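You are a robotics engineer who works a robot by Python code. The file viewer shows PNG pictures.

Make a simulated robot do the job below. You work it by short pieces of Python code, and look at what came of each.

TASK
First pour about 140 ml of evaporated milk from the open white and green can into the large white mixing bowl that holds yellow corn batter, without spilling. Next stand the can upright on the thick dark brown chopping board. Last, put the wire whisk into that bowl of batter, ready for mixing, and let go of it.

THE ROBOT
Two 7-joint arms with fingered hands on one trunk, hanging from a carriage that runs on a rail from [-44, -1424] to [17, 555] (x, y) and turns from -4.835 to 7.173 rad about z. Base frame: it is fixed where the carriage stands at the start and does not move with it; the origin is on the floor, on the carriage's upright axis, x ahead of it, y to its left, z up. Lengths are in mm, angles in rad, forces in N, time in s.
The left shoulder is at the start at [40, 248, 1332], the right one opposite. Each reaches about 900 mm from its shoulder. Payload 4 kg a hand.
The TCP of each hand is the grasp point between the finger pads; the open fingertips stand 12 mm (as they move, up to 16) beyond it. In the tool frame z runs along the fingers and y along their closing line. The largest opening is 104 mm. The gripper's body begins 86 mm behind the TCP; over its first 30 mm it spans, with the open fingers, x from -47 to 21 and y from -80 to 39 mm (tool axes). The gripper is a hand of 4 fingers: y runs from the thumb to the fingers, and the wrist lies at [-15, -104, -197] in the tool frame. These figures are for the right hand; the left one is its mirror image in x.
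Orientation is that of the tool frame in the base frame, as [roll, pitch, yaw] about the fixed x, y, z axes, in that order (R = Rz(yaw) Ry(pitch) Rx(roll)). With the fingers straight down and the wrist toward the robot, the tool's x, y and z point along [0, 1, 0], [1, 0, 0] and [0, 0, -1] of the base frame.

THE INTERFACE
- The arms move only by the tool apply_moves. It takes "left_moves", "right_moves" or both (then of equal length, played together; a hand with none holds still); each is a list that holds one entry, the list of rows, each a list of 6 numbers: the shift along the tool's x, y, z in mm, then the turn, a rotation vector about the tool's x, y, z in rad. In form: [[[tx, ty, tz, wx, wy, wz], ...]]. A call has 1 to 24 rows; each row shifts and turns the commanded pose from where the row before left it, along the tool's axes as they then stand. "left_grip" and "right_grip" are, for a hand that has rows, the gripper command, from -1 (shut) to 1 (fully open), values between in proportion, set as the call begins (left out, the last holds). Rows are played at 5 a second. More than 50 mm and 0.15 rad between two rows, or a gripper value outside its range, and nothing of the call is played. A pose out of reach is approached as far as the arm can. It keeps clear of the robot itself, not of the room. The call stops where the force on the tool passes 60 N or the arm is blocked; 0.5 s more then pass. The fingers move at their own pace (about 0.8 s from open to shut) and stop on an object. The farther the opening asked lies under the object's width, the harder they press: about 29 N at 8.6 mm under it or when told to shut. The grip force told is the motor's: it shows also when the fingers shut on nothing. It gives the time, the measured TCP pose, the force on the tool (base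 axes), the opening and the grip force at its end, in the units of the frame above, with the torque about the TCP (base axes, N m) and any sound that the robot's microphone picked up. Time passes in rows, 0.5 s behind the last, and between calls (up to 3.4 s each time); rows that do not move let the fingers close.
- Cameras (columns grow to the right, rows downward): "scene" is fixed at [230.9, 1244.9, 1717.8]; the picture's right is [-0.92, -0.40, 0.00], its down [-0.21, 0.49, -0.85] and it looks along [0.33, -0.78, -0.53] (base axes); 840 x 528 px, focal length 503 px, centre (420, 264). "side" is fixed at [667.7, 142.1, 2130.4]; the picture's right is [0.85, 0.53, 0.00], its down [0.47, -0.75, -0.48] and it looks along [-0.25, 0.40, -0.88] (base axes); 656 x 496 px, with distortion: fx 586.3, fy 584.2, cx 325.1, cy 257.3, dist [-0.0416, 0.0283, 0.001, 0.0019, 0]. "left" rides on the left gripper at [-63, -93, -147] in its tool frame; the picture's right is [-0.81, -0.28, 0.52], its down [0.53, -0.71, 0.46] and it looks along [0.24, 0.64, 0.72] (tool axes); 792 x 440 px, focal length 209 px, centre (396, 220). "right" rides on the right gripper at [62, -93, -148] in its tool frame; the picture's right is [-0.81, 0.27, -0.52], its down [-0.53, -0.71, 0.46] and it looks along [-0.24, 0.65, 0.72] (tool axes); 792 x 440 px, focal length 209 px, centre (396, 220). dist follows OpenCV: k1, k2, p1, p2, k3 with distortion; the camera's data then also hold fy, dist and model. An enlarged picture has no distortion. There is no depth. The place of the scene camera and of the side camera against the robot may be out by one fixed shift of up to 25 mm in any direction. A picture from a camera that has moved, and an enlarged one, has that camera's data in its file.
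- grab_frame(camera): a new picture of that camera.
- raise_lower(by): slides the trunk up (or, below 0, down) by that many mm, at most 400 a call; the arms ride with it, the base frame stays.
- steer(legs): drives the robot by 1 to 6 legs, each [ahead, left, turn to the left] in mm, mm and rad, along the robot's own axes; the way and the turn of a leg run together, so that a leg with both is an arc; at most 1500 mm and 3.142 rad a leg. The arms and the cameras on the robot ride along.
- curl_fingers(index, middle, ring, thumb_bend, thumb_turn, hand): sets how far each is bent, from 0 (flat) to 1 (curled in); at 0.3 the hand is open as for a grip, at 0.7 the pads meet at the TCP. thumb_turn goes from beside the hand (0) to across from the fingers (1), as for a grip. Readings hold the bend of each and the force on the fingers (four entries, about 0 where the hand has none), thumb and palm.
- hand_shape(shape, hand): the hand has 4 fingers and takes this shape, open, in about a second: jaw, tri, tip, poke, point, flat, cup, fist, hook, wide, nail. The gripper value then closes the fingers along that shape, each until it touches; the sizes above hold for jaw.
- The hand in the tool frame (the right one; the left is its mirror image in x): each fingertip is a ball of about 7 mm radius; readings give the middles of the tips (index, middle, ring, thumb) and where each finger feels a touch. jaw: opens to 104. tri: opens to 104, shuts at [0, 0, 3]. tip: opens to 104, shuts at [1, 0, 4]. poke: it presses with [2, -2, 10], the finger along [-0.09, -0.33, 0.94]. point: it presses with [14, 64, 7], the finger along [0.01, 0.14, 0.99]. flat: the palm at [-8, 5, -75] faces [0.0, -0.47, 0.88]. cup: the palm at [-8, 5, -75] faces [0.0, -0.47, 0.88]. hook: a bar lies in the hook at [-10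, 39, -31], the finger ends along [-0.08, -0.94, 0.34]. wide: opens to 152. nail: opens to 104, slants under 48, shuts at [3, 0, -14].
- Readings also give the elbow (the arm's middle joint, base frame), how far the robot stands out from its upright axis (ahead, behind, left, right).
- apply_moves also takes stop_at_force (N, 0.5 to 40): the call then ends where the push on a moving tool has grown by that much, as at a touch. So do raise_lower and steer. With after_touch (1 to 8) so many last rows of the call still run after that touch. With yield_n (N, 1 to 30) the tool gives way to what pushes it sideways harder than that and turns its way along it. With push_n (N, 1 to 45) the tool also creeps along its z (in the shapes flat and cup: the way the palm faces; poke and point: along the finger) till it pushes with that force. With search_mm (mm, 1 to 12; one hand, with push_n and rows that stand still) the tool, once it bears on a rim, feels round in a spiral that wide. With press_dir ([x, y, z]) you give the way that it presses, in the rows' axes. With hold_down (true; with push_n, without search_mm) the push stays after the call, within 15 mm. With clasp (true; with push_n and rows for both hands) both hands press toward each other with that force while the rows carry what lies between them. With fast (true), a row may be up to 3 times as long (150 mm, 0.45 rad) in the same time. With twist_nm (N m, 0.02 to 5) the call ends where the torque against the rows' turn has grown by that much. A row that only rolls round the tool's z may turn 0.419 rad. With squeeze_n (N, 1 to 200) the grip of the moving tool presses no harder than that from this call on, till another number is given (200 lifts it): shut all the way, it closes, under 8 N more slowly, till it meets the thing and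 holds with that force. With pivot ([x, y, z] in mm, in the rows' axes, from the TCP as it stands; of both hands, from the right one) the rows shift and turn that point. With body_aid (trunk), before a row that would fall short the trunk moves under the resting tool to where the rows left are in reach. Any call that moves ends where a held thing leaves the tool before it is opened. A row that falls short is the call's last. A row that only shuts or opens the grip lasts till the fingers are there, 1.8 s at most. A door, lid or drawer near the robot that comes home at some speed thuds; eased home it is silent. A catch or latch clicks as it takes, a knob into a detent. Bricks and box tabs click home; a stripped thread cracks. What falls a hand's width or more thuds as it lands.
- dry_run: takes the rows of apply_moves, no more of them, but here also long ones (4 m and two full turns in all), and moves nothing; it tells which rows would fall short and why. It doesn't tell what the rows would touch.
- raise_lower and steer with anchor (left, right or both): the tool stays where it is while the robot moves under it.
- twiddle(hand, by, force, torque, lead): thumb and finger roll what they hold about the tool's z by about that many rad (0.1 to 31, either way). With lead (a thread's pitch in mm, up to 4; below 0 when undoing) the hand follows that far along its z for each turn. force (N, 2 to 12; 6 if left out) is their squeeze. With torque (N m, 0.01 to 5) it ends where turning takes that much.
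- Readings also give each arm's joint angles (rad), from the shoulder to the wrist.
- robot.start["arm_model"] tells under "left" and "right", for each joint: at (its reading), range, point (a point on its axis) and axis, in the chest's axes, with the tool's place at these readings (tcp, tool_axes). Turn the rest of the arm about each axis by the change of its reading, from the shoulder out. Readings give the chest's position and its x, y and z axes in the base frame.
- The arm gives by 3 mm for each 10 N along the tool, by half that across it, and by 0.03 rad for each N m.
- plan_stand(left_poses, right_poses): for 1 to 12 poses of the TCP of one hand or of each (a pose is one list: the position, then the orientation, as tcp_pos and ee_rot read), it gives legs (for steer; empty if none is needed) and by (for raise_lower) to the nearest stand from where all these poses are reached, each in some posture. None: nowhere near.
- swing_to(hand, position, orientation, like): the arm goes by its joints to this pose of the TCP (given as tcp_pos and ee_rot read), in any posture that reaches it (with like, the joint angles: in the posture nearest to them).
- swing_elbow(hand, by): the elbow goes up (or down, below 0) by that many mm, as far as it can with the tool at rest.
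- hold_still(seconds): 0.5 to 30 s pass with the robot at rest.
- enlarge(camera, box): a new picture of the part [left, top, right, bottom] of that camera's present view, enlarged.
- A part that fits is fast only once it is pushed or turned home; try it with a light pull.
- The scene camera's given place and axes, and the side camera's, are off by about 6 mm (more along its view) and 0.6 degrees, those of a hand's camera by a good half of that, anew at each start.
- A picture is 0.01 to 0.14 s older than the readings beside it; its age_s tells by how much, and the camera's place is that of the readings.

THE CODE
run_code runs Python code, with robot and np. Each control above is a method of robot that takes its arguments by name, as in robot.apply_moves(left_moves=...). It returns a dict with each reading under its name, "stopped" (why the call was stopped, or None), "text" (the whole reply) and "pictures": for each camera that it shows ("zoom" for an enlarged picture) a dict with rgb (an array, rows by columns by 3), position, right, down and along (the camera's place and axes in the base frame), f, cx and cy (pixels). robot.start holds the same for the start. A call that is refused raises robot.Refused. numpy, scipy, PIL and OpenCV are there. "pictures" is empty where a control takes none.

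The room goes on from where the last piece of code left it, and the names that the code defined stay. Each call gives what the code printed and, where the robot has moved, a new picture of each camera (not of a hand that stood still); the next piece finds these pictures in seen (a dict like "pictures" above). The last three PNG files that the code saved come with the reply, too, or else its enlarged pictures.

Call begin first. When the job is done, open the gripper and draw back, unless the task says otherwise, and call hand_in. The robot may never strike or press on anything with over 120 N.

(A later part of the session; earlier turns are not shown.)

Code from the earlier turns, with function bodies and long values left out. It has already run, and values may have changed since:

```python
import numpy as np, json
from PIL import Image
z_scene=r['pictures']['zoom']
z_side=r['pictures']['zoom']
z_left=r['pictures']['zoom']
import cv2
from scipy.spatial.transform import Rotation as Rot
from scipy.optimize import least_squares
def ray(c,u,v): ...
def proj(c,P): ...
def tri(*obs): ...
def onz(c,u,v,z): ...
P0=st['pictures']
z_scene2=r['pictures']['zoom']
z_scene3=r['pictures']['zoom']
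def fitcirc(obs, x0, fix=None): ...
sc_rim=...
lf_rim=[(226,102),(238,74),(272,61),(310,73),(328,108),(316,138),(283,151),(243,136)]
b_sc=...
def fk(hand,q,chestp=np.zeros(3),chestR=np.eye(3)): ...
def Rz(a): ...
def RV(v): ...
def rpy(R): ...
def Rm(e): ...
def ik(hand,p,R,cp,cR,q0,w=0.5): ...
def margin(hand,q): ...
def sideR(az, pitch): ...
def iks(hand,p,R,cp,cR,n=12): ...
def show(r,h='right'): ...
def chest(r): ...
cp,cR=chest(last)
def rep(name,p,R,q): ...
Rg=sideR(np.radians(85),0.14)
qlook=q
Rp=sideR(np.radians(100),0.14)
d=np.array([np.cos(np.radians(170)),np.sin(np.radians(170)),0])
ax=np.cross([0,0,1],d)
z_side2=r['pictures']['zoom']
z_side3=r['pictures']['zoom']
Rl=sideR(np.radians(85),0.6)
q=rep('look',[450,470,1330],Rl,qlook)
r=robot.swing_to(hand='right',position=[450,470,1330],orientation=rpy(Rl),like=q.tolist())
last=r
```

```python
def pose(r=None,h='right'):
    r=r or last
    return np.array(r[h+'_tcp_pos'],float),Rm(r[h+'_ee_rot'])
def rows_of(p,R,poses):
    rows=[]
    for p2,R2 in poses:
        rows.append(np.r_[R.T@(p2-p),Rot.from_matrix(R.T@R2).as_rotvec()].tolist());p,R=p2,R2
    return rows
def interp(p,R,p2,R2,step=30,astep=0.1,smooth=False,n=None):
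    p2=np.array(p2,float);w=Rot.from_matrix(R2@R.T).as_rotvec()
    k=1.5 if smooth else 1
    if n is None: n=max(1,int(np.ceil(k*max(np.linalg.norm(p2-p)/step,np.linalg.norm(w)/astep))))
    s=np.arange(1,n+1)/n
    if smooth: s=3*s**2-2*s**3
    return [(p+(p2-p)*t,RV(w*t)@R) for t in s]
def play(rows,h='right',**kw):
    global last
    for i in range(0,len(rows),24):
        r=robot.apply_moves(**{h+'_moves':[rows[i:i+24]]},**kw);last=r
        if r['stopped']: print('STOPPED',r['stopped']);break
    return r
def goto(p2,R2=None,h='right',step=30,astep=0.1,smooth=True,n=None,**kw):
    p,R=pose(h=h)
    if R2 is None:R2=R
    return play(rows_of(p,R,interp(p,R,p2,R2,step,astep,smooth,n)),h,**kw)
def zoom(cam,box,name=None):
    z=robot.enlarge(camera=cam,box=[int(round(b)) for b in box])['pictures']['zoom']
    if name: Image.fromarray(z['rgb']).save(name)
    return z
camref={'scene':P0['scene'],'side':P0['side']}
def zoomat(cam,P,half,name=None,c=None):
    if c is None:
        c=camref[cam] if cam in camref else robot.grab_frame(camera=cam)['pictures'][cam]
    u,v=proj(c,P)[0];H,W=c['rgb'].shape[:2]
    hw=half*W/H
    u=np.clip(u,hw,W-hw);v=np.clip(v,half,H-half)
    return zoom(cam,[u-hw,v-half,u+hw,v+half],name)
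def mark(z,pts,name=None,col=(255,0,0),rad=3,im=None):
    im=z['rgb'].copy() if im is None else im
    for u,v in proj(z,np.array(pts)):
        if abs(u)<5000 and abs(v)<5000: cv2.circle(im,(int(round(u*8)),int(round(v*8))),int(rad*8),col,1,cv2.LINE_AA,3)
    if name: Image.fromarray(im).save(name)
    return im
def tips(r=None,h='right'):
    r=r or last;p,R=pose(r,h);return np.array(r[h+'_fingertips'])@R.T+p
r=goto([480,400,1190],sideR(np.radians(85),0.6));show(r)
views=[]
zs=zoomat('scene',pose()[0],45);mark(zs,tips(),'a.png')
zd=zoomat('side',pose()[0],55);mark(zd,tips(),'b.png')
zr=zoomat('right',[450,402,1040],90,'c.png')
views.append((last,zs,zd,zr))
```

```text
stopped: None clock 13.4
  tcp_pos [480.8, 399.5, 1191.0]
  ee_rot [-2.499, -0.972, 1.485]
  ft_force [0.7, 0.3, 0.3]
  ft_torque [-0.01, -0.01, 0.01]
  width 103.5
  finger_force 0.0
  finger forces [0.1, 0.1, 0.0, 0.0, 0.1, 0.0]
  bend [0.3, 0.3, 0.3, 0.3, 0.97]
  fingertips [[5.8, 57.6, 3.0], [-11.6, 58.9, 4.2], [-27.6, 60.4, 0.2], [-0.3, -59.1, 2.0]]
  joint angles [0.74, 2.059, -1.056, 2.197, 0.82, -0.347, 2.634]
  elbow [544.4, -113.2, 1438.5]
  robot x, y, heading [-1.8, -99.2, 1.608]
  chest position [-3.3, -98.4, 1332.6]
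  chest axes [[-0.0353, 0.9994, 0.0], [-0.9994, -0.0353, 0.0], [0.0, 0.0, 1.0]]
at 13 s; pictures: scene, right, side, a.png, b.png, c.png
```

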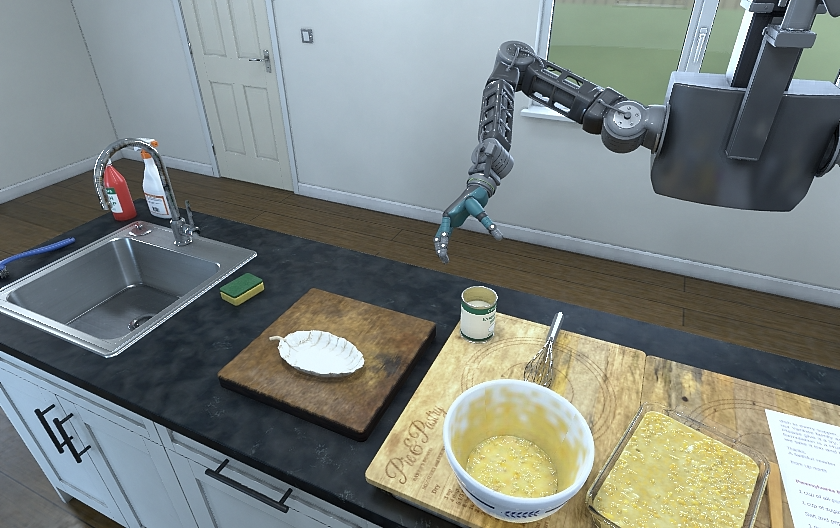

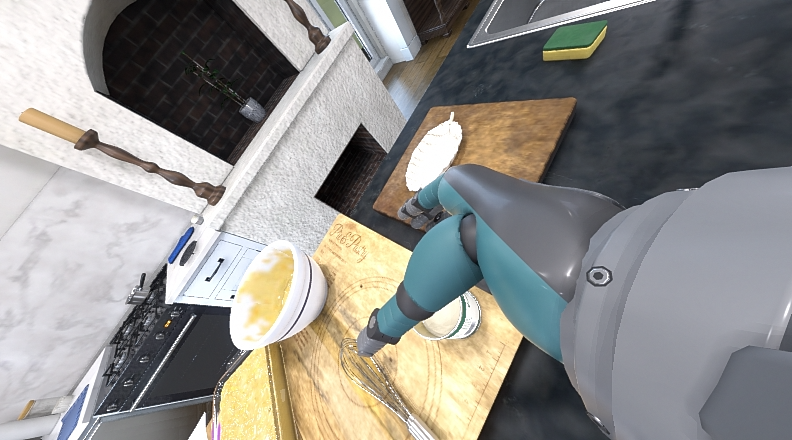

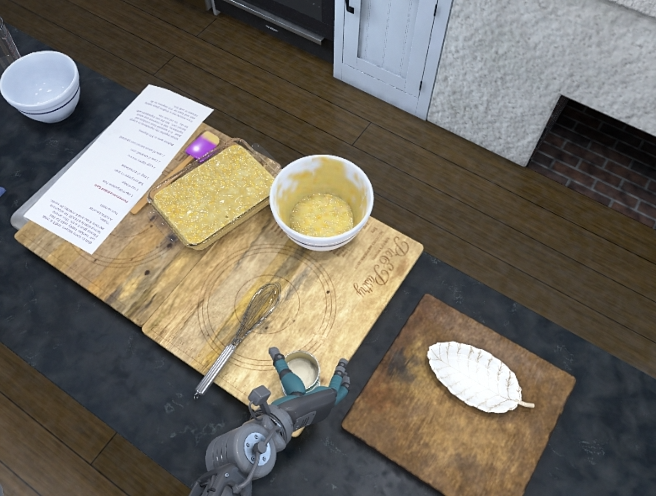

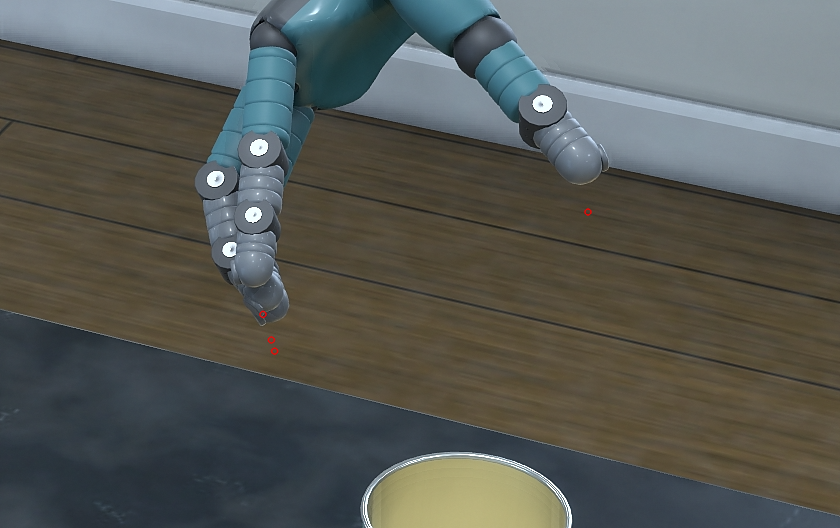

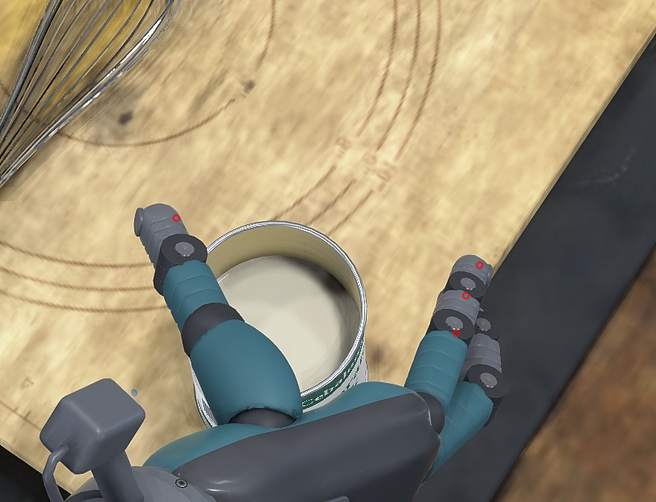

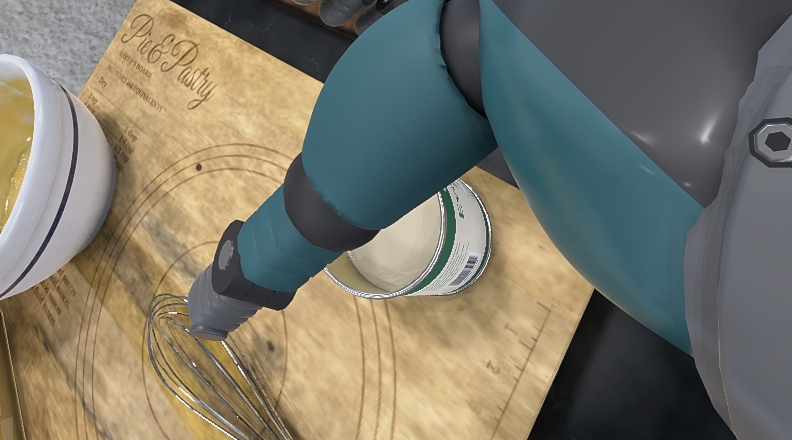

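```python
r=robot.swing_elbow(hand='right',by=-170);last=r;print(r['right_joint angles'],r['right_elbow'])
goto([430,480,1240],sideR(np.radians(90),0.5))
r=goto([340,680,1240],sideR(np.radians(95),0.5));show(r)
zs=zoomat('scene',pose()[0],55);mark(zs,tips(),'a.png')
zd=zoomat('side',pose()[0],55);mark(zd,tips(),'b.png')
zr=zoomat('right',[300,680,1040],130,'c.png')
views.append((last,zs,zd,zr))
```

```text
[2.0, 2.023, -1.97, 2.197, 1.019, -0.766, 2.051] [550.7, -142.6, 1274.0]
stopped: None clock 20.0
  tcp_pos [341.7, 679.6, 1240.6]
  ee_rot [-2.503, -1.073, 1.662]
  ft_force [0.0, 0.2, 0.6]
  ft_torque [0.02, 0.02, -0.01]
  width 103.5
  finger_force 0.0
  finger forces [0.1, 0.1, 0.0, 0.0, 0.1, 0.0]
  bend [0.3, 0.3, 0.3, 0.3, 0.97]
  fingertips [[5.8, 57.6, 3.0], [-11.6, 58.9, 4.2], [-27.6, 60.4, 0.2], [-0.3, -59.1, 2.0]]
  joint angles [1.909, 1.005, -2.059, 1.419, 1.108, -0.438, 2.34]
  elbow [498.4, 150.2, 1384.7]
  robot x, y, heading [-1.8, -99.2, 1.608]
  chest position [-3.4, -98.3, 1333.1]
  chest axes [[-0.0352, 0.9994, 0.0], [-0.9994, -0.0352, 0.0], [0.0, 0.0, 1.0]]
at 20 s; pictures: scene, right, side, a.png, b.png, c.png
```

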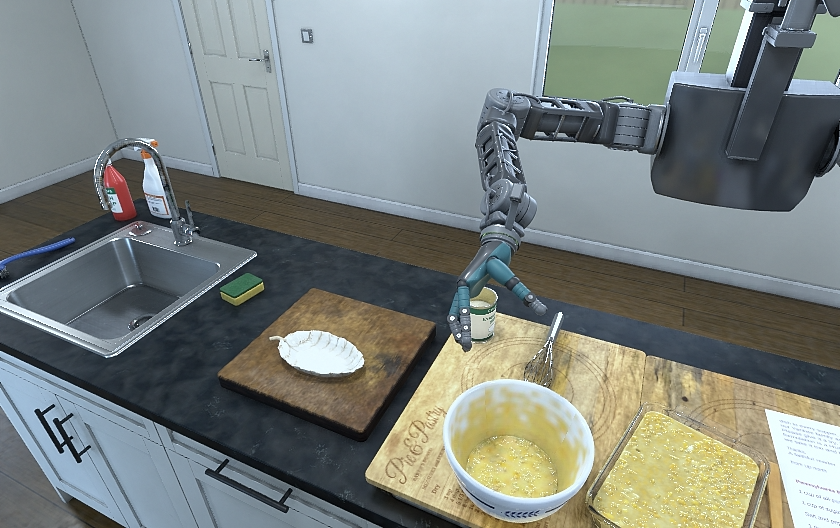

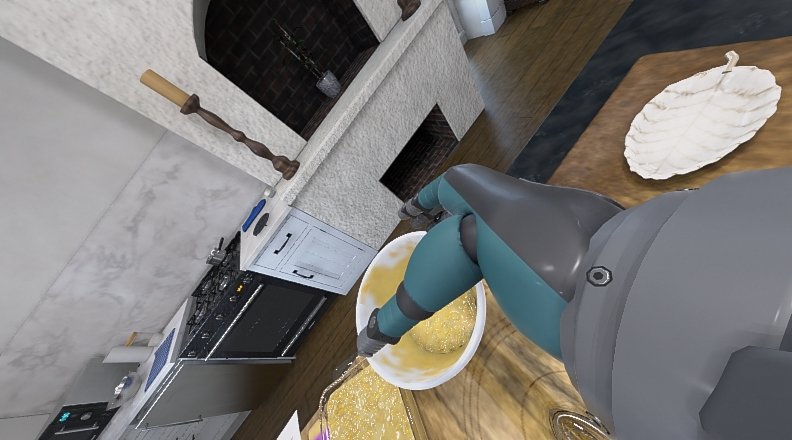

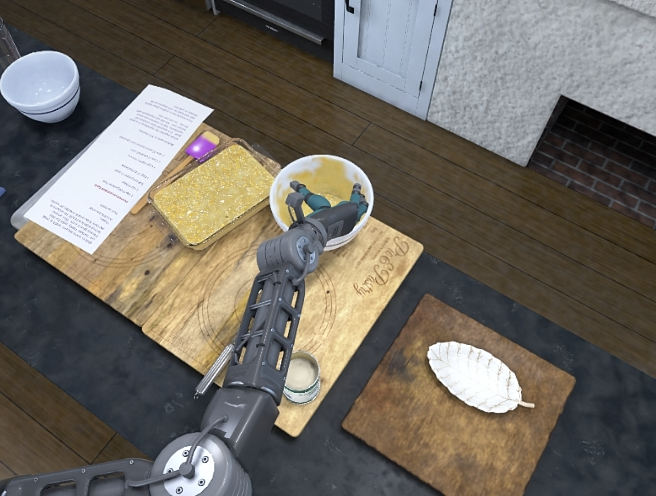

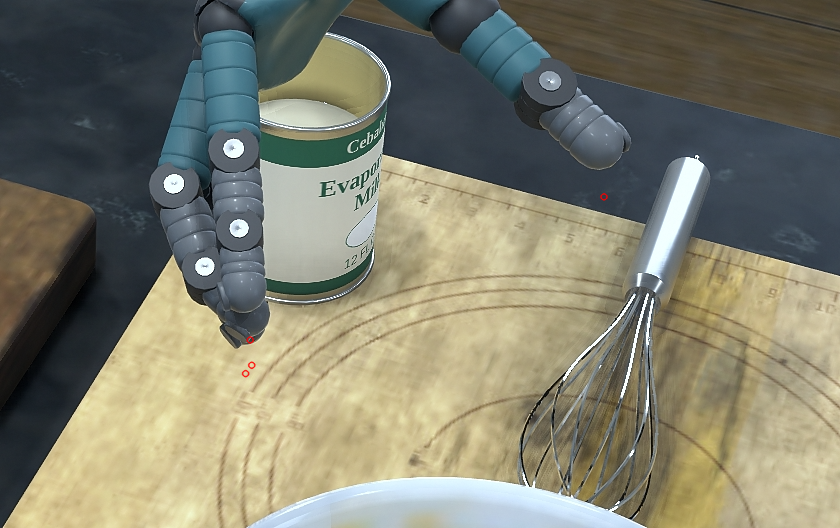

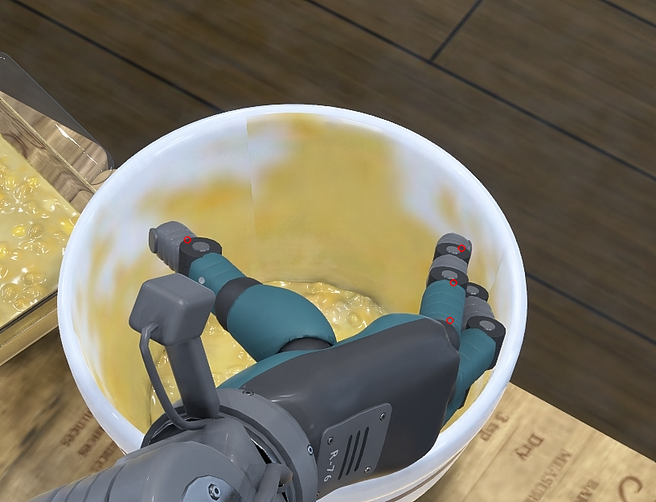

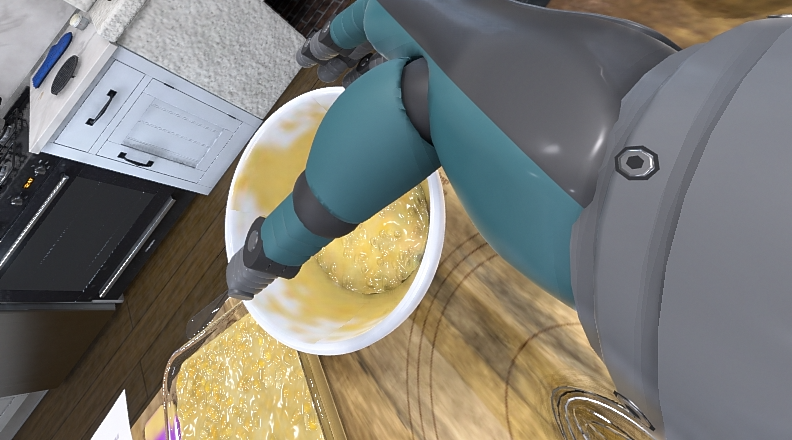

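```python
goto([560,480,1240],sideR(np.radians(85),0.5))
r=goto([600,400,1130],sideR(np.radians(85),0.35));show(r)
zs=zoomat('scene',pose()[0],45);mark(zs,tips(),'a.png')
zd=zoomat('side',pose()[0],55);mark(zd,tips(),'b.png')
zr=zoomat('right',[420,450,1020],80,'c.png')
views.append((last,zs,zd,zr))
```

```text
stopped: None clock 25.4
  tcp_pos [600.2, 401.1, 1129.2]
  ee_rot [-2.495, -1.22, 1.478]
  ft_force [0.2, -0.4, 0.2]
  ft_torque [0.01, 0.03, -0.03]
  width 103.5
  finger_force 0.1
  finger forces [0.0, 0.1, 0.1, 0.0, 0.1, 0.1]
  bend [0.3, 0.3, 0.3, 0.3, 0.97]
  fingertips [[5.8, 57.6, 3.0], [-11.6, 58.9, 4.2], [-27.6, 60.4, 0.2], [-0.3, -59.1, 2.0]]
  joint angles [1.958, 2.054, -2.173, 1.827, 1.461, -0.155, 1.435]
  elbow [545.4, -151.0, 1267.0]
  robot x, y, heading [-1.8, -99.2, 1.608]
  chest position [-1.4, -98.2, 1331.2]
  chest axes [[-0.0353, 0.9994, 0.0], [-0.9994, -0.0353, 0.0], [0.0, 0.0, 1.0]]
at 25 s; pictures: scene, right, side, a.png, b.png, c.png
```

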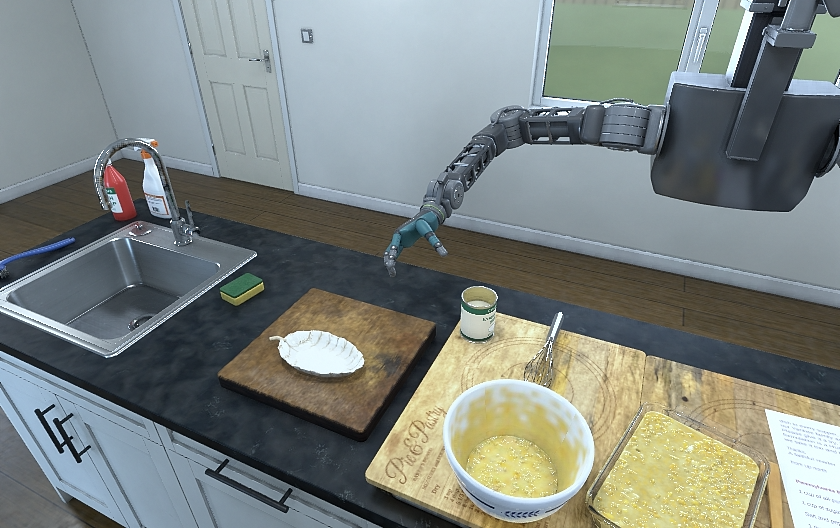

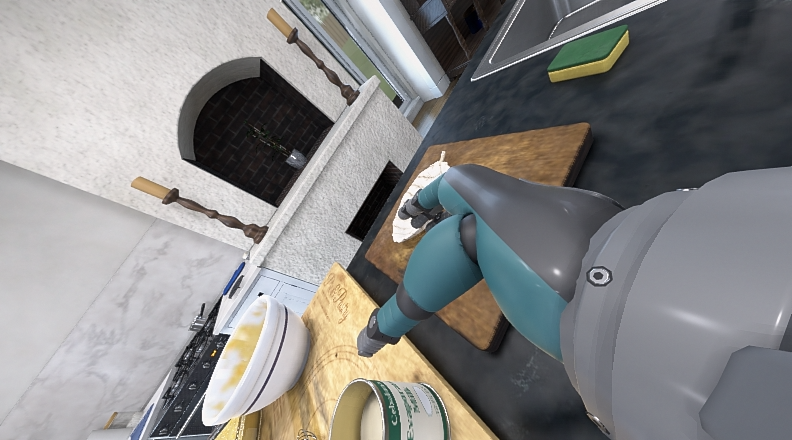

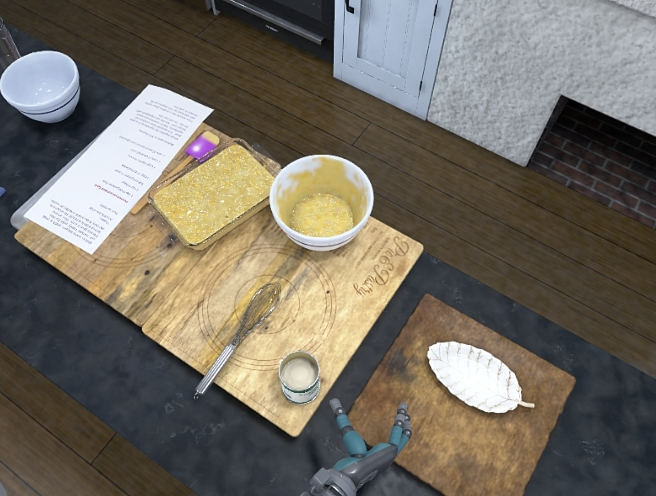

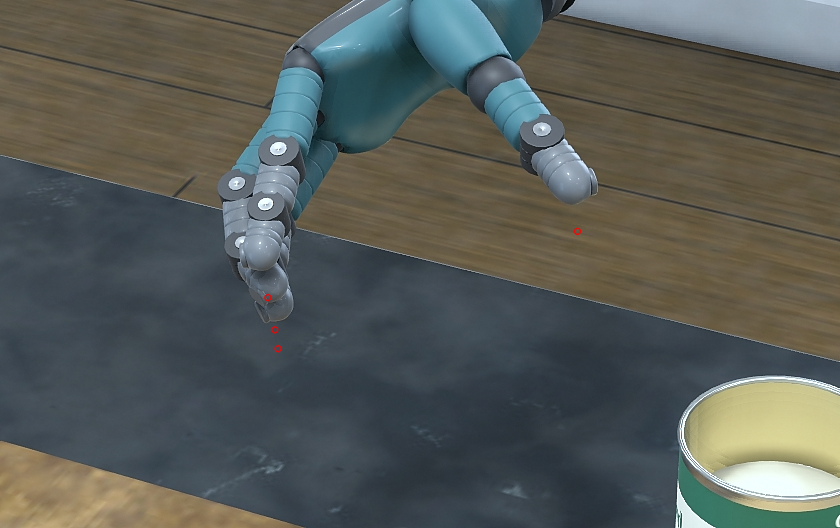

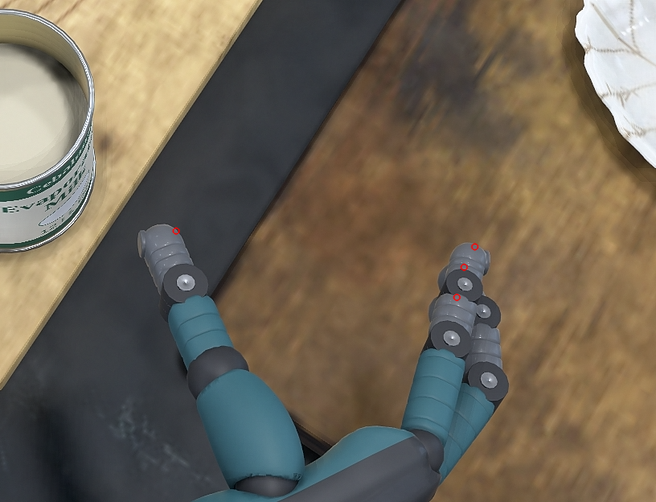

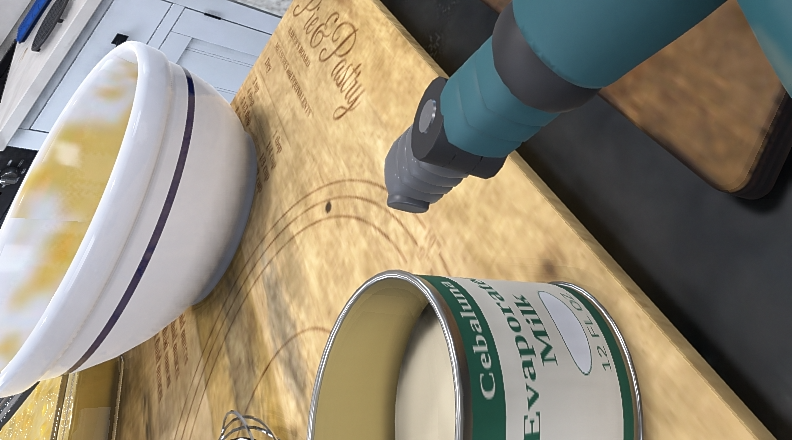

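```python
def corr(c,x,toolR=None):
    c=dict(c);t=np.array(x[:3]);w=np.array(x[3:6])*1e-3
    if toolR is not None: t=toolR@t;w=toolR@w
    R=RV(w);c['position']=np.array(c['position'])+t
    for k in ['right','down','along']:c[k]=R@np.array(c[k])
    return c
def circ(c,r,n=np.array([0,0,1.]),N=180):
    n=np.array(n,float);a=np.cross(n,[0.3,1,0.01]);a/=np.linalg.norm(a);b=np.cross(n,a)
    t=np.linspace(0,2*np.pi,N+1)[:,None];return np.array(c)+r*(np.cos(t)*a+np.sin(t)*b)
def cdist(cam,C,pts):
    Q=proj(cam,C);A=Q[:-1];D=Q[1:]-Q[:-1];o=[]
    for p in np.array(pts,float):
        t=np.clip(((p-A)*D).sum(1)/(D*D).sum(1),0,1);E=p-(A+D*t[:,None]);d=np.hypot(*E.T);i=d.argmin()
        o.append(d[i]*np.sign(D[i,0]*E[i,1]-D[i,1]*E[i,0]))
    return np.array(o)
V=views
def C_(x,kind,c,r=None):
    if kind=='sc':return corr(c,x[0:6])
    if kind=='sd':return corr(c,x[6:12])
    if kind=='r':return corr(c,x[12:18],pose(r)[1])
    if kind=='l':return corr(c,x[18:24])
tipobs=[(0,(579,163),(255,268),(160,220),(472,271)),(1,(599,145),(242,290),(172,237),(455,248)),(2,(571,183),(261,251),(161,241),(470,258))]
spots=[[('sd',z_side,None,(509,100)),('l',z_left,None,(136,285)),('r',V[0][3],V[0][0],(198,167)),('r',V[2][3],V[2][0],(328,207))],
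[('sd',z_side,None,(317,212)),('l',z_left,None,(310,304)),('r',V[0][3],V[0][0],(269,346)),('sd',V[0][2],None,(124,118))],
[('sd',z_side,None,(403,189)),('sc',z_scene,None,(359,408)),('sd',V[0][2],None,(247,86)),('l',z_left,None,(238,273)),('sc',V[1][1],None,(415,459))]]
rimobs=[('sc',z_scene3,None,sc_rim),('sd',z_side3,None,[(195,230),(215,155),(270,110),(325,97),(385,112),(435,155),(453,220),(437,290),(390,335),(325,349),(260,335),(212,290)]),
('r',V[2][3],V[2][0],[(308,420),(320,360),(345,305),(370,279),(395,270),(420,280),(445,315),(462,365),(470,420)]),('r',V[0][3],V[0][0],[(325,270),(345,290),(375,299),(410,290),(435,262),(446,225),(443,195)]),('l',z_left,None,lf_rim)]
botobs=[('sc',z_scene3,None,[(267,405),(290,450),(340,481),(400,493),(460,485),(510,455),(526,420)]),('sd',z_side3,None,[(220,355),(250,405),(290,428),(335,435),(390,420),(435,380),(455,325)]),
('r',V[2][3],V[2][0],[(570,282),(600,297),(625,340),(640,395),(642,430)]),('r',V[0][3],V[0][0],[(470,185),(487,210),(493,240),(484,272),(462,291)])]
milkobs=[('sc',z_scene3,None,[(330,184),(360,173),(400,169),(450,175),(490,192)]),('sd',z_side3,None,[(212,240),(235,187),(275,156),(325,144),(375,153),(415,180)]),('r',V[2][3],V[2][0],[(395,420),(400,375),(412,335),(428,305)])]
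bowlobs=[('sc',z_scene2,None,b_sc),('sd',z_side2,None,[(187,95),(250,65),(320,57),(400,74),(470,122),(510,190),(512,240),(116,230),(130,165)]),('r',V[1][3],V[1][0],[(225,230),(233,170),(265,120),(300,95),(260,328),(320,355),(380,338),(425,290),(445,220)])]
def res(x,verbose=False):
    o=[]
    def add(n,a):
        a=np.ravel(a);o.extend(a)
        if verbose:print(n,np.round(a,1))
    for i,a,b,c,d in tipobs:
        T=tips(V[i][0])[[3,0]]
        add('tips',np.r_[(proj(C_(x,'sc',V[i][1]),T)-[a,b]).ravel(),(proj(C_(x,'sd',V[i][2]),T)-[c,d]).ravel()]/2.5)
    for j,s in enumerate(spots):
        P=np.r_[x[24+2*j:26+2*j],x[30]]
        add('spot',[(proj(C_(x,k,c,r),P)[0]-uv)/1.5 for k,c,r,uv in s])
    cx,cy,zt,rr,zm=x[31:36]
    for k,c,r,p in rimobs:add('rim',cdist(C_(x,k,c,r),circ([cx,cy,zt],rr),p)/2)
    for k,c,r,p in botobs:add('bot',cdist(C_(x,k,c,r),circ([cx,cy,x[30]+1],rr),p)/2)
    for k,c,r,p in milkobs:add('milk',cdist(C_(x,k,c,r),circ([cx,cy,zm],rr-2),p)/2)
    for k,c,r,p in bowlobs:add('bowl',cdist(C_(x,k,c,r),circ(x[36:39],x[39]),p)/4)
    add('prior',x[:24]/np.array([15,15,15,10,10,10]*2+[3,3,3,6,6,6]+[6,6,4,8,8,10]))
    return np.array(o)
x0=np.r_[np.zeros(24),388,603,322,467,360,500,972,452,400,1078,38,1050,293,731,1100,110]
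s=least_squares(res,x0,loss='soft_l1');X=s.x;res(X,True)
print(X[:24].reshape(4,6));print('board z',X[30],'can',X[31:36],'bowl',X[36:])
print(np.sqrt(np.diag(np.linalg.inv(s.jac.T@s.jac)))[30:])
```

```text
tips [ 0.5 -0.8  0.2 -1.   1.1  1.8 -0.8  0.5]
tips [-0.8  0.3  0.7  0.   1.4  0.1 -0.9 -0.7]
tips [-0.2  0.5  0.   0.3  2.  -0.2 -0.7 -0.7]
spot [ 0.2 -0.1  0.1 -0.1  0.7 -0.  -1.   0. ]
spot [ 0.3 -0.2  0.2  0.2  1.3  0.1  0.1 -0.3]
spot [-0.3  0.6 -0.4 -0.4  0.4 -0.  -0.1  1.1  0.2  0.3]
rim [ 0.2  0.1 -0.4  0.3  0.1 -0.9 -1.   1.5  0.4 -0.6 -0.8 -0.4]
rim [-0.7  0.3 -0.3  0.  -0.5  0.2 -0.4  1.8  1.9 -0.3  0.2 -0.1]
rim [ 0.9  0.9  0.5 -0.2 -0.3 -0.5 -0.3  1.1  2.8]
rim [-0.1  0.5 -0.  -0.4 -1.  -0.5 -0.1]
rim [ 0.   0.2 -0.3 -0.2  0.   0.9  0.6 -0.3]
bot [-0.3 -0.1  0.2  0.3 -0.1 -0.3 -0.3]
bot [-0.3  0.6 -0.1 -0.3 -0.5 -0.1  0.4]
bot [ 0.   1.7  0.1 -0.3 -0.6]
bot [0.2 0.2 0.4 0.7 0.5]
milk [-1.  -0.1  0.2  0.7  0.3]
milk [-0.6  0.8  0.7  0.3  0.1 -0.1]
milk [ 0.2 -0.3 -0.8 -0.6]
bowl [-0.4 -0.2  0.1  0.3  0.3  0.3  0.4 -0.  -1.4  0.   1.   1.  -0.1 -0.2]
bowl [ 0.1  0.3  0.1 -0.2 -0.6 -0.2 -0.5 -0.4 -0.7]
bowl [ 0.1  0.7  0.4  0.3  0.3 -0.4 -0.4  0.5  1.1]
prior [-0.3  0.2 -0.6  0.8 -0.1 -0.3 -0.2  0.2 -0.8  0.4 -0.3 -0.2 -0.3  1.4  1.  -0.7 -0.3  0.6  0.4 -0.2  1.  -0.2  0.2  0.7]
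[[ -3.855   3.148  -8.288   8.09   -1.032  -2.69 ]
 [ -3.096   3.241 -11.84    4.357  -2.538  -1.748]
 [ -0.866   4.318   3.135  -3.941  -1.609   3.843]
 [  2.221  -1.023   3.877  -1.512   1.324   7.14 ]]
board z 973.9910653775496 can [ 453.353  403.74  1072.784   38.433 1034.812] bowl [ 290.505  741.318 1095.895  110.084]
[1.286 0.563 0.692 0.887 0.138 1.066 0.986 1.087 1.664 0.688]
at 25 s; pictures: none, as the robot has not moved
```

```python
import time;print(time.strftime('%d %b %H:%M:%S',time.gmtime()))
CAN=np.array([453.4,403.7]);ZB=974.;BOWL=np.array([290.5,741.3,1097])
def cal(c,cam,r=None):
    return C_(X,{'scene':'sc','side':'sd','right':'r'}[cam],c,r or last)
camref={'scene':cal(P0['scene'],'scene'),'side':cal(P0['side'],'side')}
Rg=sideR(np.radians(85),0.12)
r=goto([490,290,1130],Rg);show(r)
for i in range(4):
    r=robot.hold_still(seconds=[5,15,30,30][i]);last=r
    print(r['clock'],r['right_ft_force'],r['right_ft_torque'])
print(r['text'])
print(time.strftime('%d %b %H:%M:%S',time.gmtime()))
```

```text
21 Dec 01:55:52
stopped: None clock 27.5
  tcp_pos [487.5, 291.2, 1130.3]
  ee_rot [-2.497, -1.448, 1.487]
  ft_force [0.0, 0.2, -0.2]
  ft_torque [-0.01, 0.0, 0.04]
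  width 103.5
  finger_force 0.1
  finger forces [0.0, 0.1, 0.1, 0.0, 0.1, 0.0]
  bend [0.3, 0.3, 0.3, 0.3, 0.97]
  fingertips [[5.8, 57.6, 3.0], [-11.6, 58.9, 4.2], [-27.6, 60.4, 0.2], [-0.3, -59.1, 2.0]]
  joint angles [1.965, 2.56, -2.313, 2.271, 1.059, 0.026, 1.494]
  elbow [446.7, -272.4, 1213.7]
  robot x, y, heading [-1.8, -99.2, 1.608]
  chest position [-1.6, -98.2, 1331.2]
  chest axes [[-0.0353, 0.9994, 0.0001], [-0.9994, -0.0353, 0.0002], [0.0002, -0.0001, 1.0]]
32.5 [1.1, -0.8, 0.4] [-0.01, -0.01, 0.0]
47.5 [-0.5, 0.5, -0.6] [0.02, -0.01, -0.01]
77.5 [0.2, -0.7, -0.4] [-0.01, 0.01, -0.01]
107.5 [0.6, -0.3, 1.2] [0.02, 0.02, 0.01]
clock: 107.5
left_tcp_pos: [-505.1, 272.5, 1380.7]
left_ee_rot: [3.141, -0.001, -3.106]
left_ft_force: [0.1, -0.8, 0.1]
left_mean force: [-0.04, -0.02, -0.03]
left_ft_torque: [0.0, 0.0, -0.03]
left_width: 103.6
left_finger_force: 0.0
left_shape: jaw
left_bend: [0.3, 0.3, 0.3, 0.3, 0.97]
left_finger forces: [0.1, 0.0, 0.1, 0.0, 0.0, 0.0]
left_fingertips: [[-5.8, 58.7, 2.8], [11.0, 58.2, 3.5], [28.3, 60.0, -0.1], [0.0, -59.1, 2.4]]
left_joint angles: [0.314, 1.389, 0.578, 1.951, 1.497, -1.855, 0.29]
left_elbow: [-575.7, -41.5, 1299.0]
right_tcp_pos: [488.0, 291.2, 1130.3]
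right_ee_rot: [-2.497, -1.448, 1.487]
right_ft_force: [0.6, -0.3, 1.2]
right_mean force: [0.02, -0.03, 0.02]
right_ft_torque: [0.02, 0.02, 0.01]
right_width: 103.5
right_finger_force: 0.0
right_shape: jaw
right_bend: [0.3, 0.3, 0.3, 0.3, 0.97]
right_finger forces: [0.0, 0.1, 0.1, 0.1, 0.0, 0.0]
right_fingertips: [[5.8, 57.6, 3.0], [-11.6, 58.9, 4.2], [-27.6, 60.4, 0.2], [-0.3, -59.1, 2.0]]
right_joint angles: [1.965, 2.559, -2.311, 2.271, 1.059, 0.028, 1.494]
right_elbow: [447.6, -276.0, 1214.0]
trunk travel left (down, up): [-454.0, 309.0]
robot x, y, heading: [-1.8, -99.2, 1.608]
stands out: [466.0, 259.0, 638.0, 590.0]
chest position: [-1.4, -98.3, 1331.2]
chest axes: [[-0.0352, 0.9994, 0.0], [-0.9994, -0.0352, 0.0], [0.0, 0.0, 1.0]]
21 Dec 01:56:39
at 108 s; pictures: scene, right, side
```

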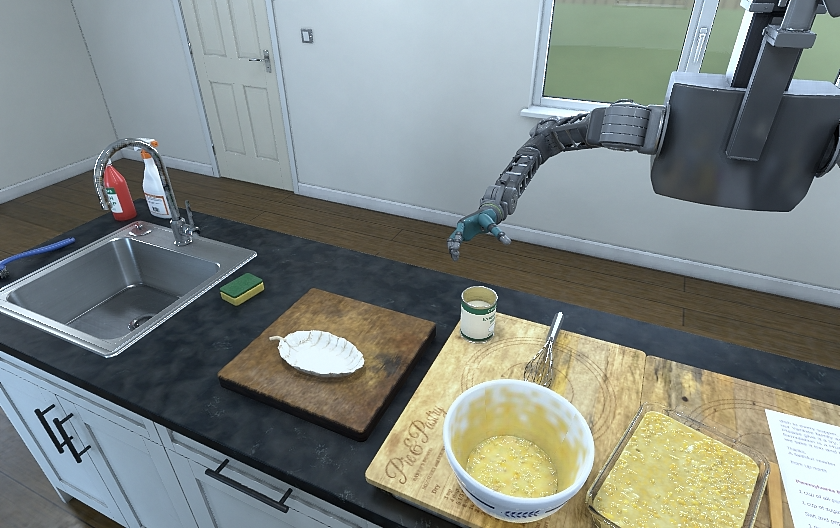

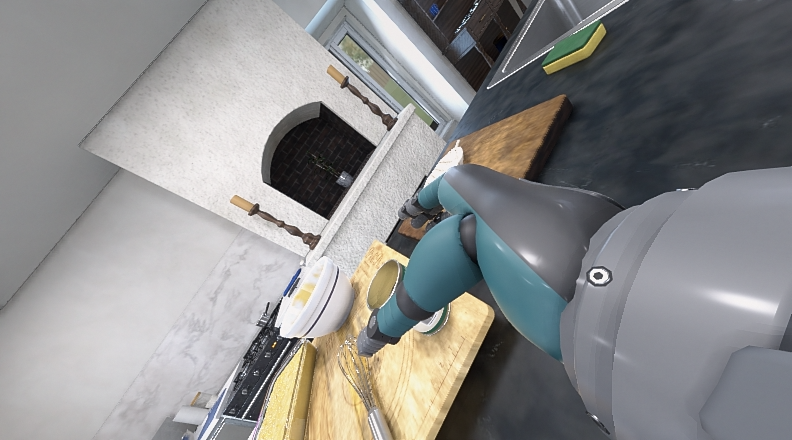

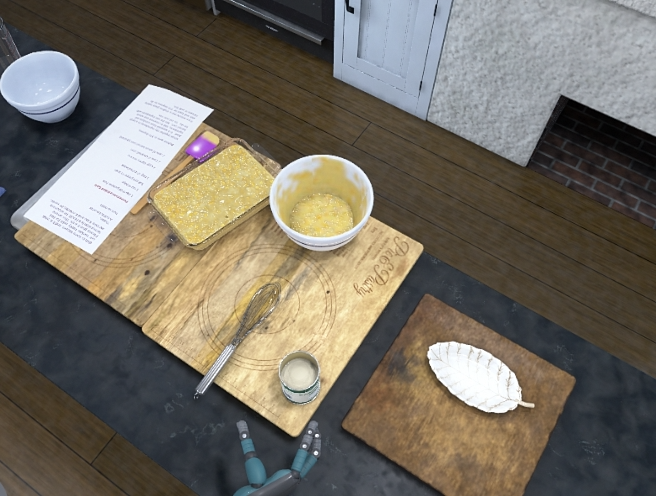

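```python
goto([480,330,1200],Rg)
r=goto([450,520,1300],Rg);show(r)
cp,cR=chest(last)
q=rep('nat',[450,520,1300],Rg,np.array([-0.2,0.6,0.4,2.0,0.6,-0.5,1.7]))
r=robot.swing_to(hand='right',position=[450,520,1300],orientation=rpy(Rg),like=q.tolist());last=r;show(r)
```

```text
stopped: None clock 111.5
  tcp_pos [450.0, 518.7, 1300.0]
  ee_rot [-2.486, -1.454, 1.467]
  ft_force [-0.2, 0.2, -1.2]
  ft_torque [-0.02, -0.01, 0.03]
  width 103.5
  finger_force 0.0
  finger forces [0.0, 0.0, 0.1, 0.1, 0.0, 0.0]
  bend [0.3, 0.3, 0.3, 0.3, 0.97]
  fingertips [[5.8, 57.6, 3.0], [-11.6, 58.9, 4.2], [-27.6, 60.4, 0.2], [-0.3, -59.1, 2.0]]
  joint angles [2.524, 1.749, -2.501, 2.026, 0.262, -0.51, 2.77]
  elbow [567.2, -40.6, 1285.6]
  robot x, y, heading [-1.8, -99.2, 1.608]
  chest position [-3.4, -98.4, 1335.0]
  chest axes [[-0.0352, 0.9994, 0.0], [-0.9994, -0.0352, 0.0], [0.0, 0.0, 1.0]]
nat [ 0.077  0.781  0.373  2.019  0.598 -0.792  1.812] err 0.0 elb [ 478.    4. 1115.] wr [ 465.  297. 1311.] m 0.49
stopped: None clock 118.2
  tcp_pos [450.8, 520.6, 1299.7]
  ee_rot [-2.484, -1.448, 1.472]
  ft_force [0.0, 0.3, -0.2]
  ft_torque [-0.01, 0.04, 0.03]
  width 103.5
  finger_force 0.1
  finger forces [0.0, 0.0, 0.0, 0.0, 0.0, 0.1]
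  bend [0.3, 0.3, 0.3, 0.3, 0.97]
  fingertips [[5.8, 57.6, 3.0], [-11.6, 58.9, 4.2], [-27.6, 60.4, 0.2], [-0.3, -59.1, 2.0]]
  joint angles [2.724, 1.77, -2.576, 2.021, 0.485, -0.569, 2.534]
  elbow [564.2, -33.0, 1243.4]
  robot x, y, heading [-1.8, -99.1, 1.608]
  chest position [-2.2, -98.2, 1297.5]
  chest axes [[-0.0353, 0.9994, 0.0001], [-0.9994, -0.0353, 0.0], [0.0, -0.0001, 1.0]]
at 118 s; pictures: scene, right, side
```

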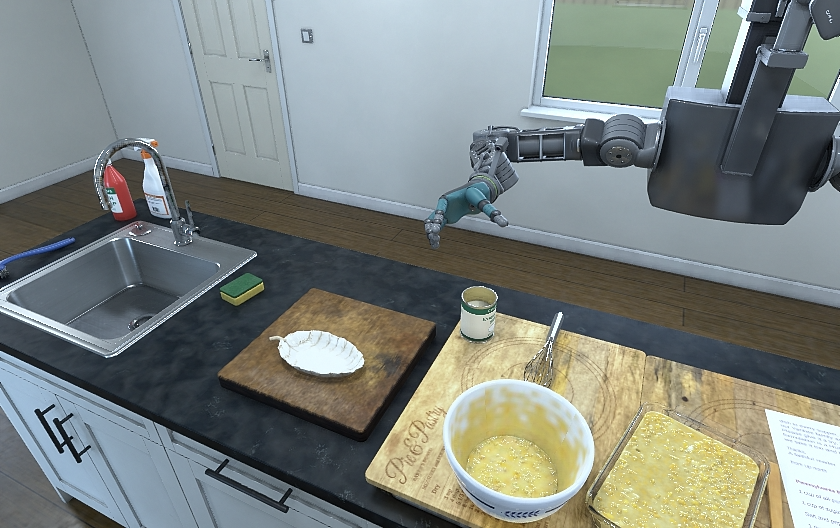

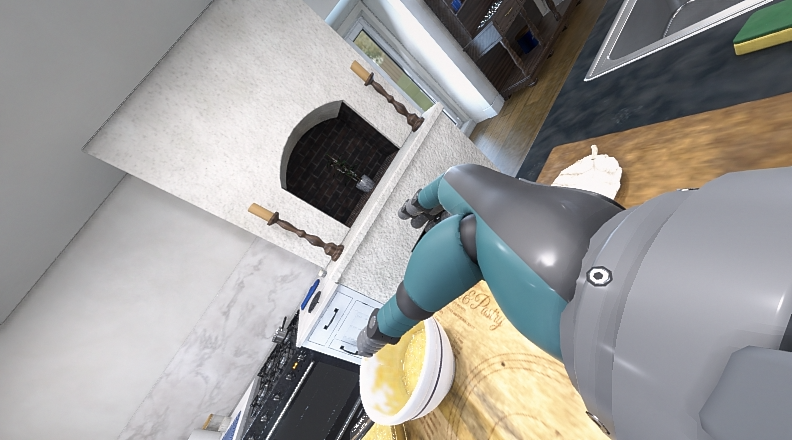

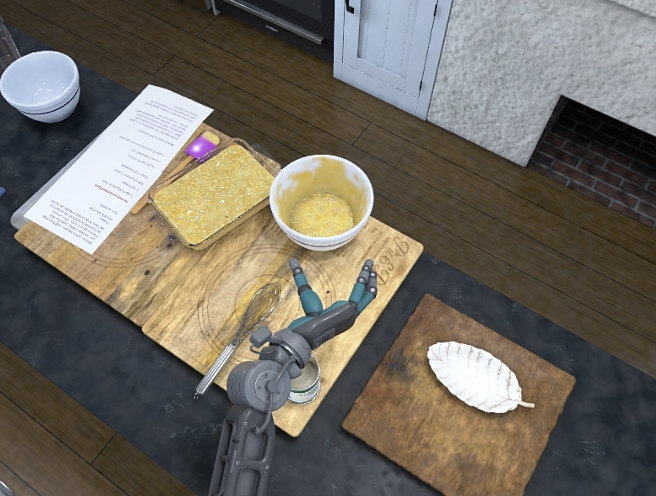

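```python
print(last['text'][-600:])
r=goto([400,690,1270],sideR(np.radians(95),0.2));show(r)
r=robot.swing_elbow(hand='right',by=-200);last=r;show(r)
```

```text
width: 103.5
right_finger_force: 0.1
right_shape: jaw
right_bend: [0.3, 0.3, 0.3, 0.3, 0.97]
right_finger forces: [0.0, 0.0, 0.0, 0.0, 0.0, 0.1]
right_fingertips: [[5.8, 57.6, 3.0], [-11.6, 58.9, 4.2], [-27.6, 60.4, 0.2], [-0.3, -59.1, 2.0]]
right_joint angles: [2.724, 1.77, -2.576, 2.021, 0.485, -0.569, 2.534]
right_elbow: [564.2, -33.0, 1243.4]
trunk travel left (down, up): [-420.0, 343.0]
robot x, y, heading: [-1.8, -99.1, 1.608]
stands out: [645.0, 94.0, 637.0, 639.0]
chest position: [-2.2, -98.2, 1297.5]
chest axes: [[-0.0353, 0.9994, 0.0001], [-0.9994, -0.0353, 0.0], [0.0, -0.0001, 1.0]]
stopped: None clock 120.6
  tcp_pos [399.0, 689.8, 1272.1]
  ee_rot [-2.491, -1.378, 1.647]
  ft_force [0.6, -0.9, -0.2]
  ft_torque [-0.02, 0.01, -0.04]
  width 103.5
  finger_force 0.0
  finger forces [0.0, 0.1, 0.1, 0.0, 0.1, 0.0]
  bend [0.3, 0.3, 0.3, 0.3, 0.97]
  fingertips [[5.8, 57.6, 3.0], [-11.6, 58.9, 4.2], [-27.6, 60.4, 0.2], [-0.3, -59.1, 2.0]]
  joint angles [1.916, 1.089, -2.059, 1.363, 0.501, -0.182, 2.864]
  elbow [513.1, 127.1, 1345.5]
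  robot x, y, heading [-1.8, -99.1, 1.608]
  chest position [-2.6, -99.0, 1296.4]
  chest axes [[-0.0352, 0.9994, 0.0002], [-0.9994, -0.0352, -0.0001], [-0.0001, -0.0002, 1.0]]
stopped: None clock 123.2
  tcp_pos [399.0, 689.5, 1271.8]
  ee_rot [-2.491, -1.378, 1.647]
  ft_force [0.2, -0.4, 0.4]
  ft_torque [0.0, 0.02, 0.02]
  width 103.5
  finger_force 0.1
  finger forces [0.0, 0.0, 0.0, 0.0, 0.0, 0.0]
  bend [0.3, 0.3, 0.3, 0.3, 0.97]
  fingertips [[5.8, 57.6, 3.0], [-11.6, 58.9, 4.2], [-27.6, 60.4, 0.2], [-0.3, -59.1, 2.0]]
  joint angles [1.714, 1.122, -1.765, 1.365, 0.74, -0.237, 2.501]
  elbow [518.2, 126.8, 1312.4]
  robot x, y, heading [-1.8, -99.2, 1.608]
  chest position [-1.8, -99.1, 1294.3]
  chest axes [[-0.0352, 0.9994, 0.0], [-0.9994, -0.0352, 0.0], [0.0, 0.0, 1.0]]
at 123 s; pictures: scene, right, side
```

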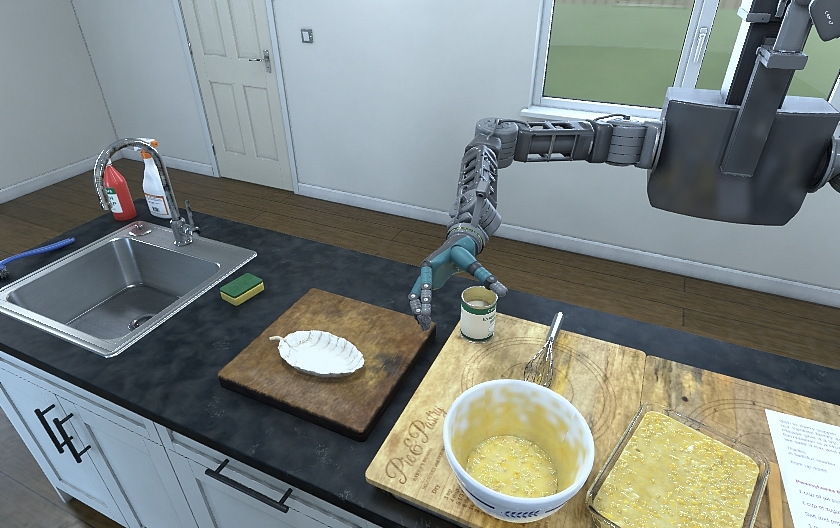

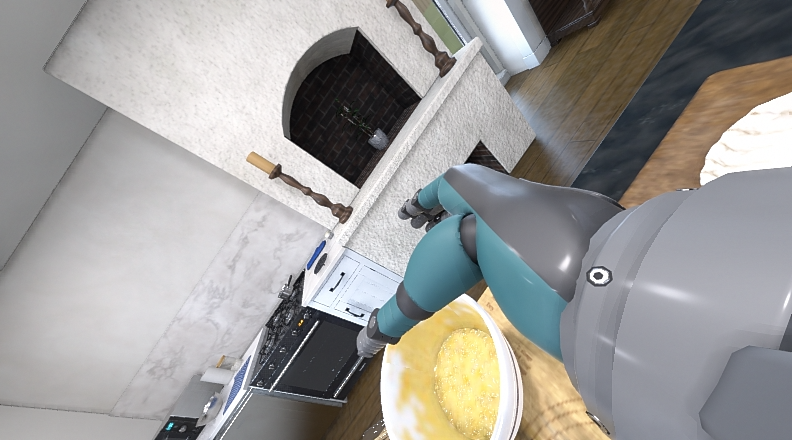

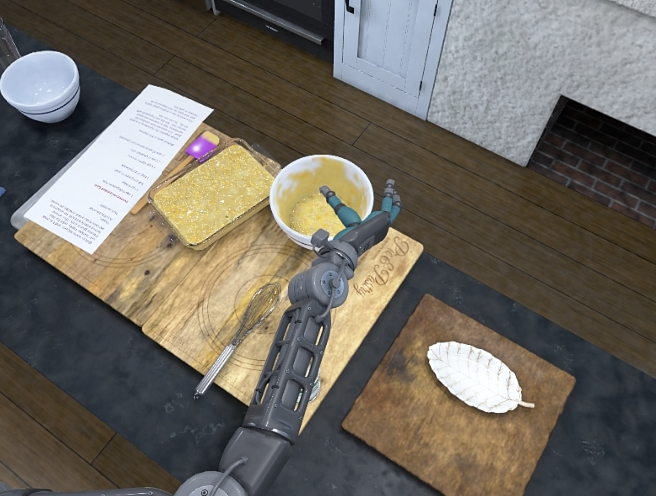

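```python
print(last['text'][:300]); print([k for k in last.keys()])
r=robot.swing_elbow(hand='right',by=-150);last=r;print(r['text'][:200]);print(r['right_joint angles'],r['right_elbow'],r['chest position'])
```

```text
clock: 123.2
left_tcp_pos: [-505.1, 272.5, 1380.7]
left_ee_rot: [3.141, -0.001, -3.106]
left_ft_force: [-0.4, 0.0, 0.0]
left_ft_torque: [0.0, -0.03, 0.02]
left_width: 103.6
left_finger_force: 0.0
left_shape: jaw
left_bend: [0.3, 0.3, 0.3, 0.3, 0.97]
left_finger forces: [0.1, 0.1, 0.1, 0.0, 0.0, 0.0]
['stopped', 'text', 'clock', 'left_tcp_pos', 'left_ee_rot', 'left_ft_force', 'left_ft_torque', 'left_width', 'left_finger_force', 'left_shape', 'left_bend', 'left_finger forces', 'left_fingertips', 'left_joint angles', 'left_elbow', 'right_tcp_pos', 'right_ee_rot', 'right_ft_force', 'right_ft_torque', 'right_width', 'right_finger_force', 'right_shape', 'right_bend', 'right_finger forces', 'right_fingertips', 'right_joint angles', 'right_elbow', 'trunk travel left (down, up)', 'robot x, y, heading', 'stands out', 'chest position', 'chest axes', 'pictures']
clock: 125.4
left_tcp_pos: [-505.1, 272.5, 1380.7]
left_ee_rot: [3.141, -0.001, -3.106]
left_ft_force: [-0.7, 0.1, 0.0]
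left_ft_torque: [0.0, 0.0, 0.01]
left_width: 103.6
left_finger_force: 0.1
left_s
[1.627, 1.127, -1.637, 1.365, 0.799, -0.264, 2.389] [518.4, 124.2, 1302.9] [-2.4, -98.5, 1295.5]
at 125 s; pictures: scene, side
```

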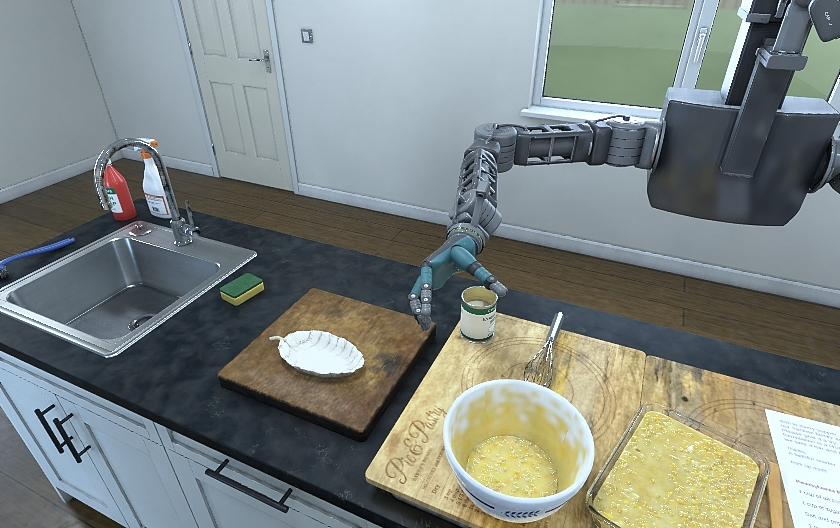

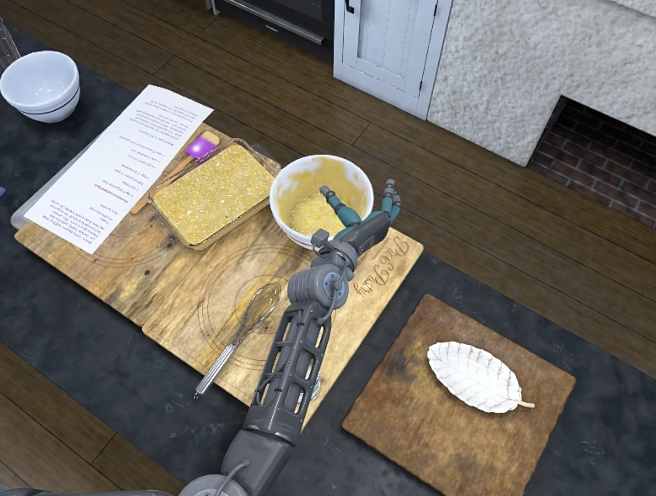

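```python
def brief(r,h='right'): print(r['stopped'],r['clock'],r[h+'_tcp_pos'],'q',r[h+'_joint angles'],'elb',r[h+'_elbow'],'chest',r['chest position'][2])
r=robot.raise_lower(by=120,anchor='right');last=r;brief(r)
r=goto([400,690,1200],sideR(np.radians(95),0.12));brief(r)
r=robot.swing_elbow(hand='right',by=-150);last=r;brief(r)
r=goto([430,550,1180],sideR(np.radians(90),0.12));brief(r)
r=goto([450,410,1160],Rg);brief(r)
```

```text
None 127.7 [401.3, 689.3, 1269.7] q [1.127, 1.066, -1.248, 1.297, 0.25, -0.176, 2.735] elb [507.5, 129.8, 1344.2] chest 1416.9
None 129.0 [400.1, 691.0, 1202.8] q [0.735, 0.878, -0.756, 1.168, 0.03, -0.059, 2.62] elb [474.2, 125.3, 1264.6] chest 1414.3
None 131.5 [400.4, 690.9, 1202.9] q [0.539, 0.408, 0.105, 1.166, 1.061, -0.44, 0.813] elb [368.1, 134.1, 1180.3] chest 1415.1
None 133.5 [429.4, 548.5, 1179.5] q [0.051, 0.354, 0.363, 1.7, 0.922, -0.492, 0.997] elb [367.9, -0.7, 1117.8] chest 1415.1
None 135.6 [449.3, 409.0, 1157.7] q [-0.387, 0.241, 0.553, 2.044, 1.016, -0.417, 0.974] elb [339.2, -141.3, 1117.3] chest 1415.1
at 136 s; pictures: scene, right, left, side
```

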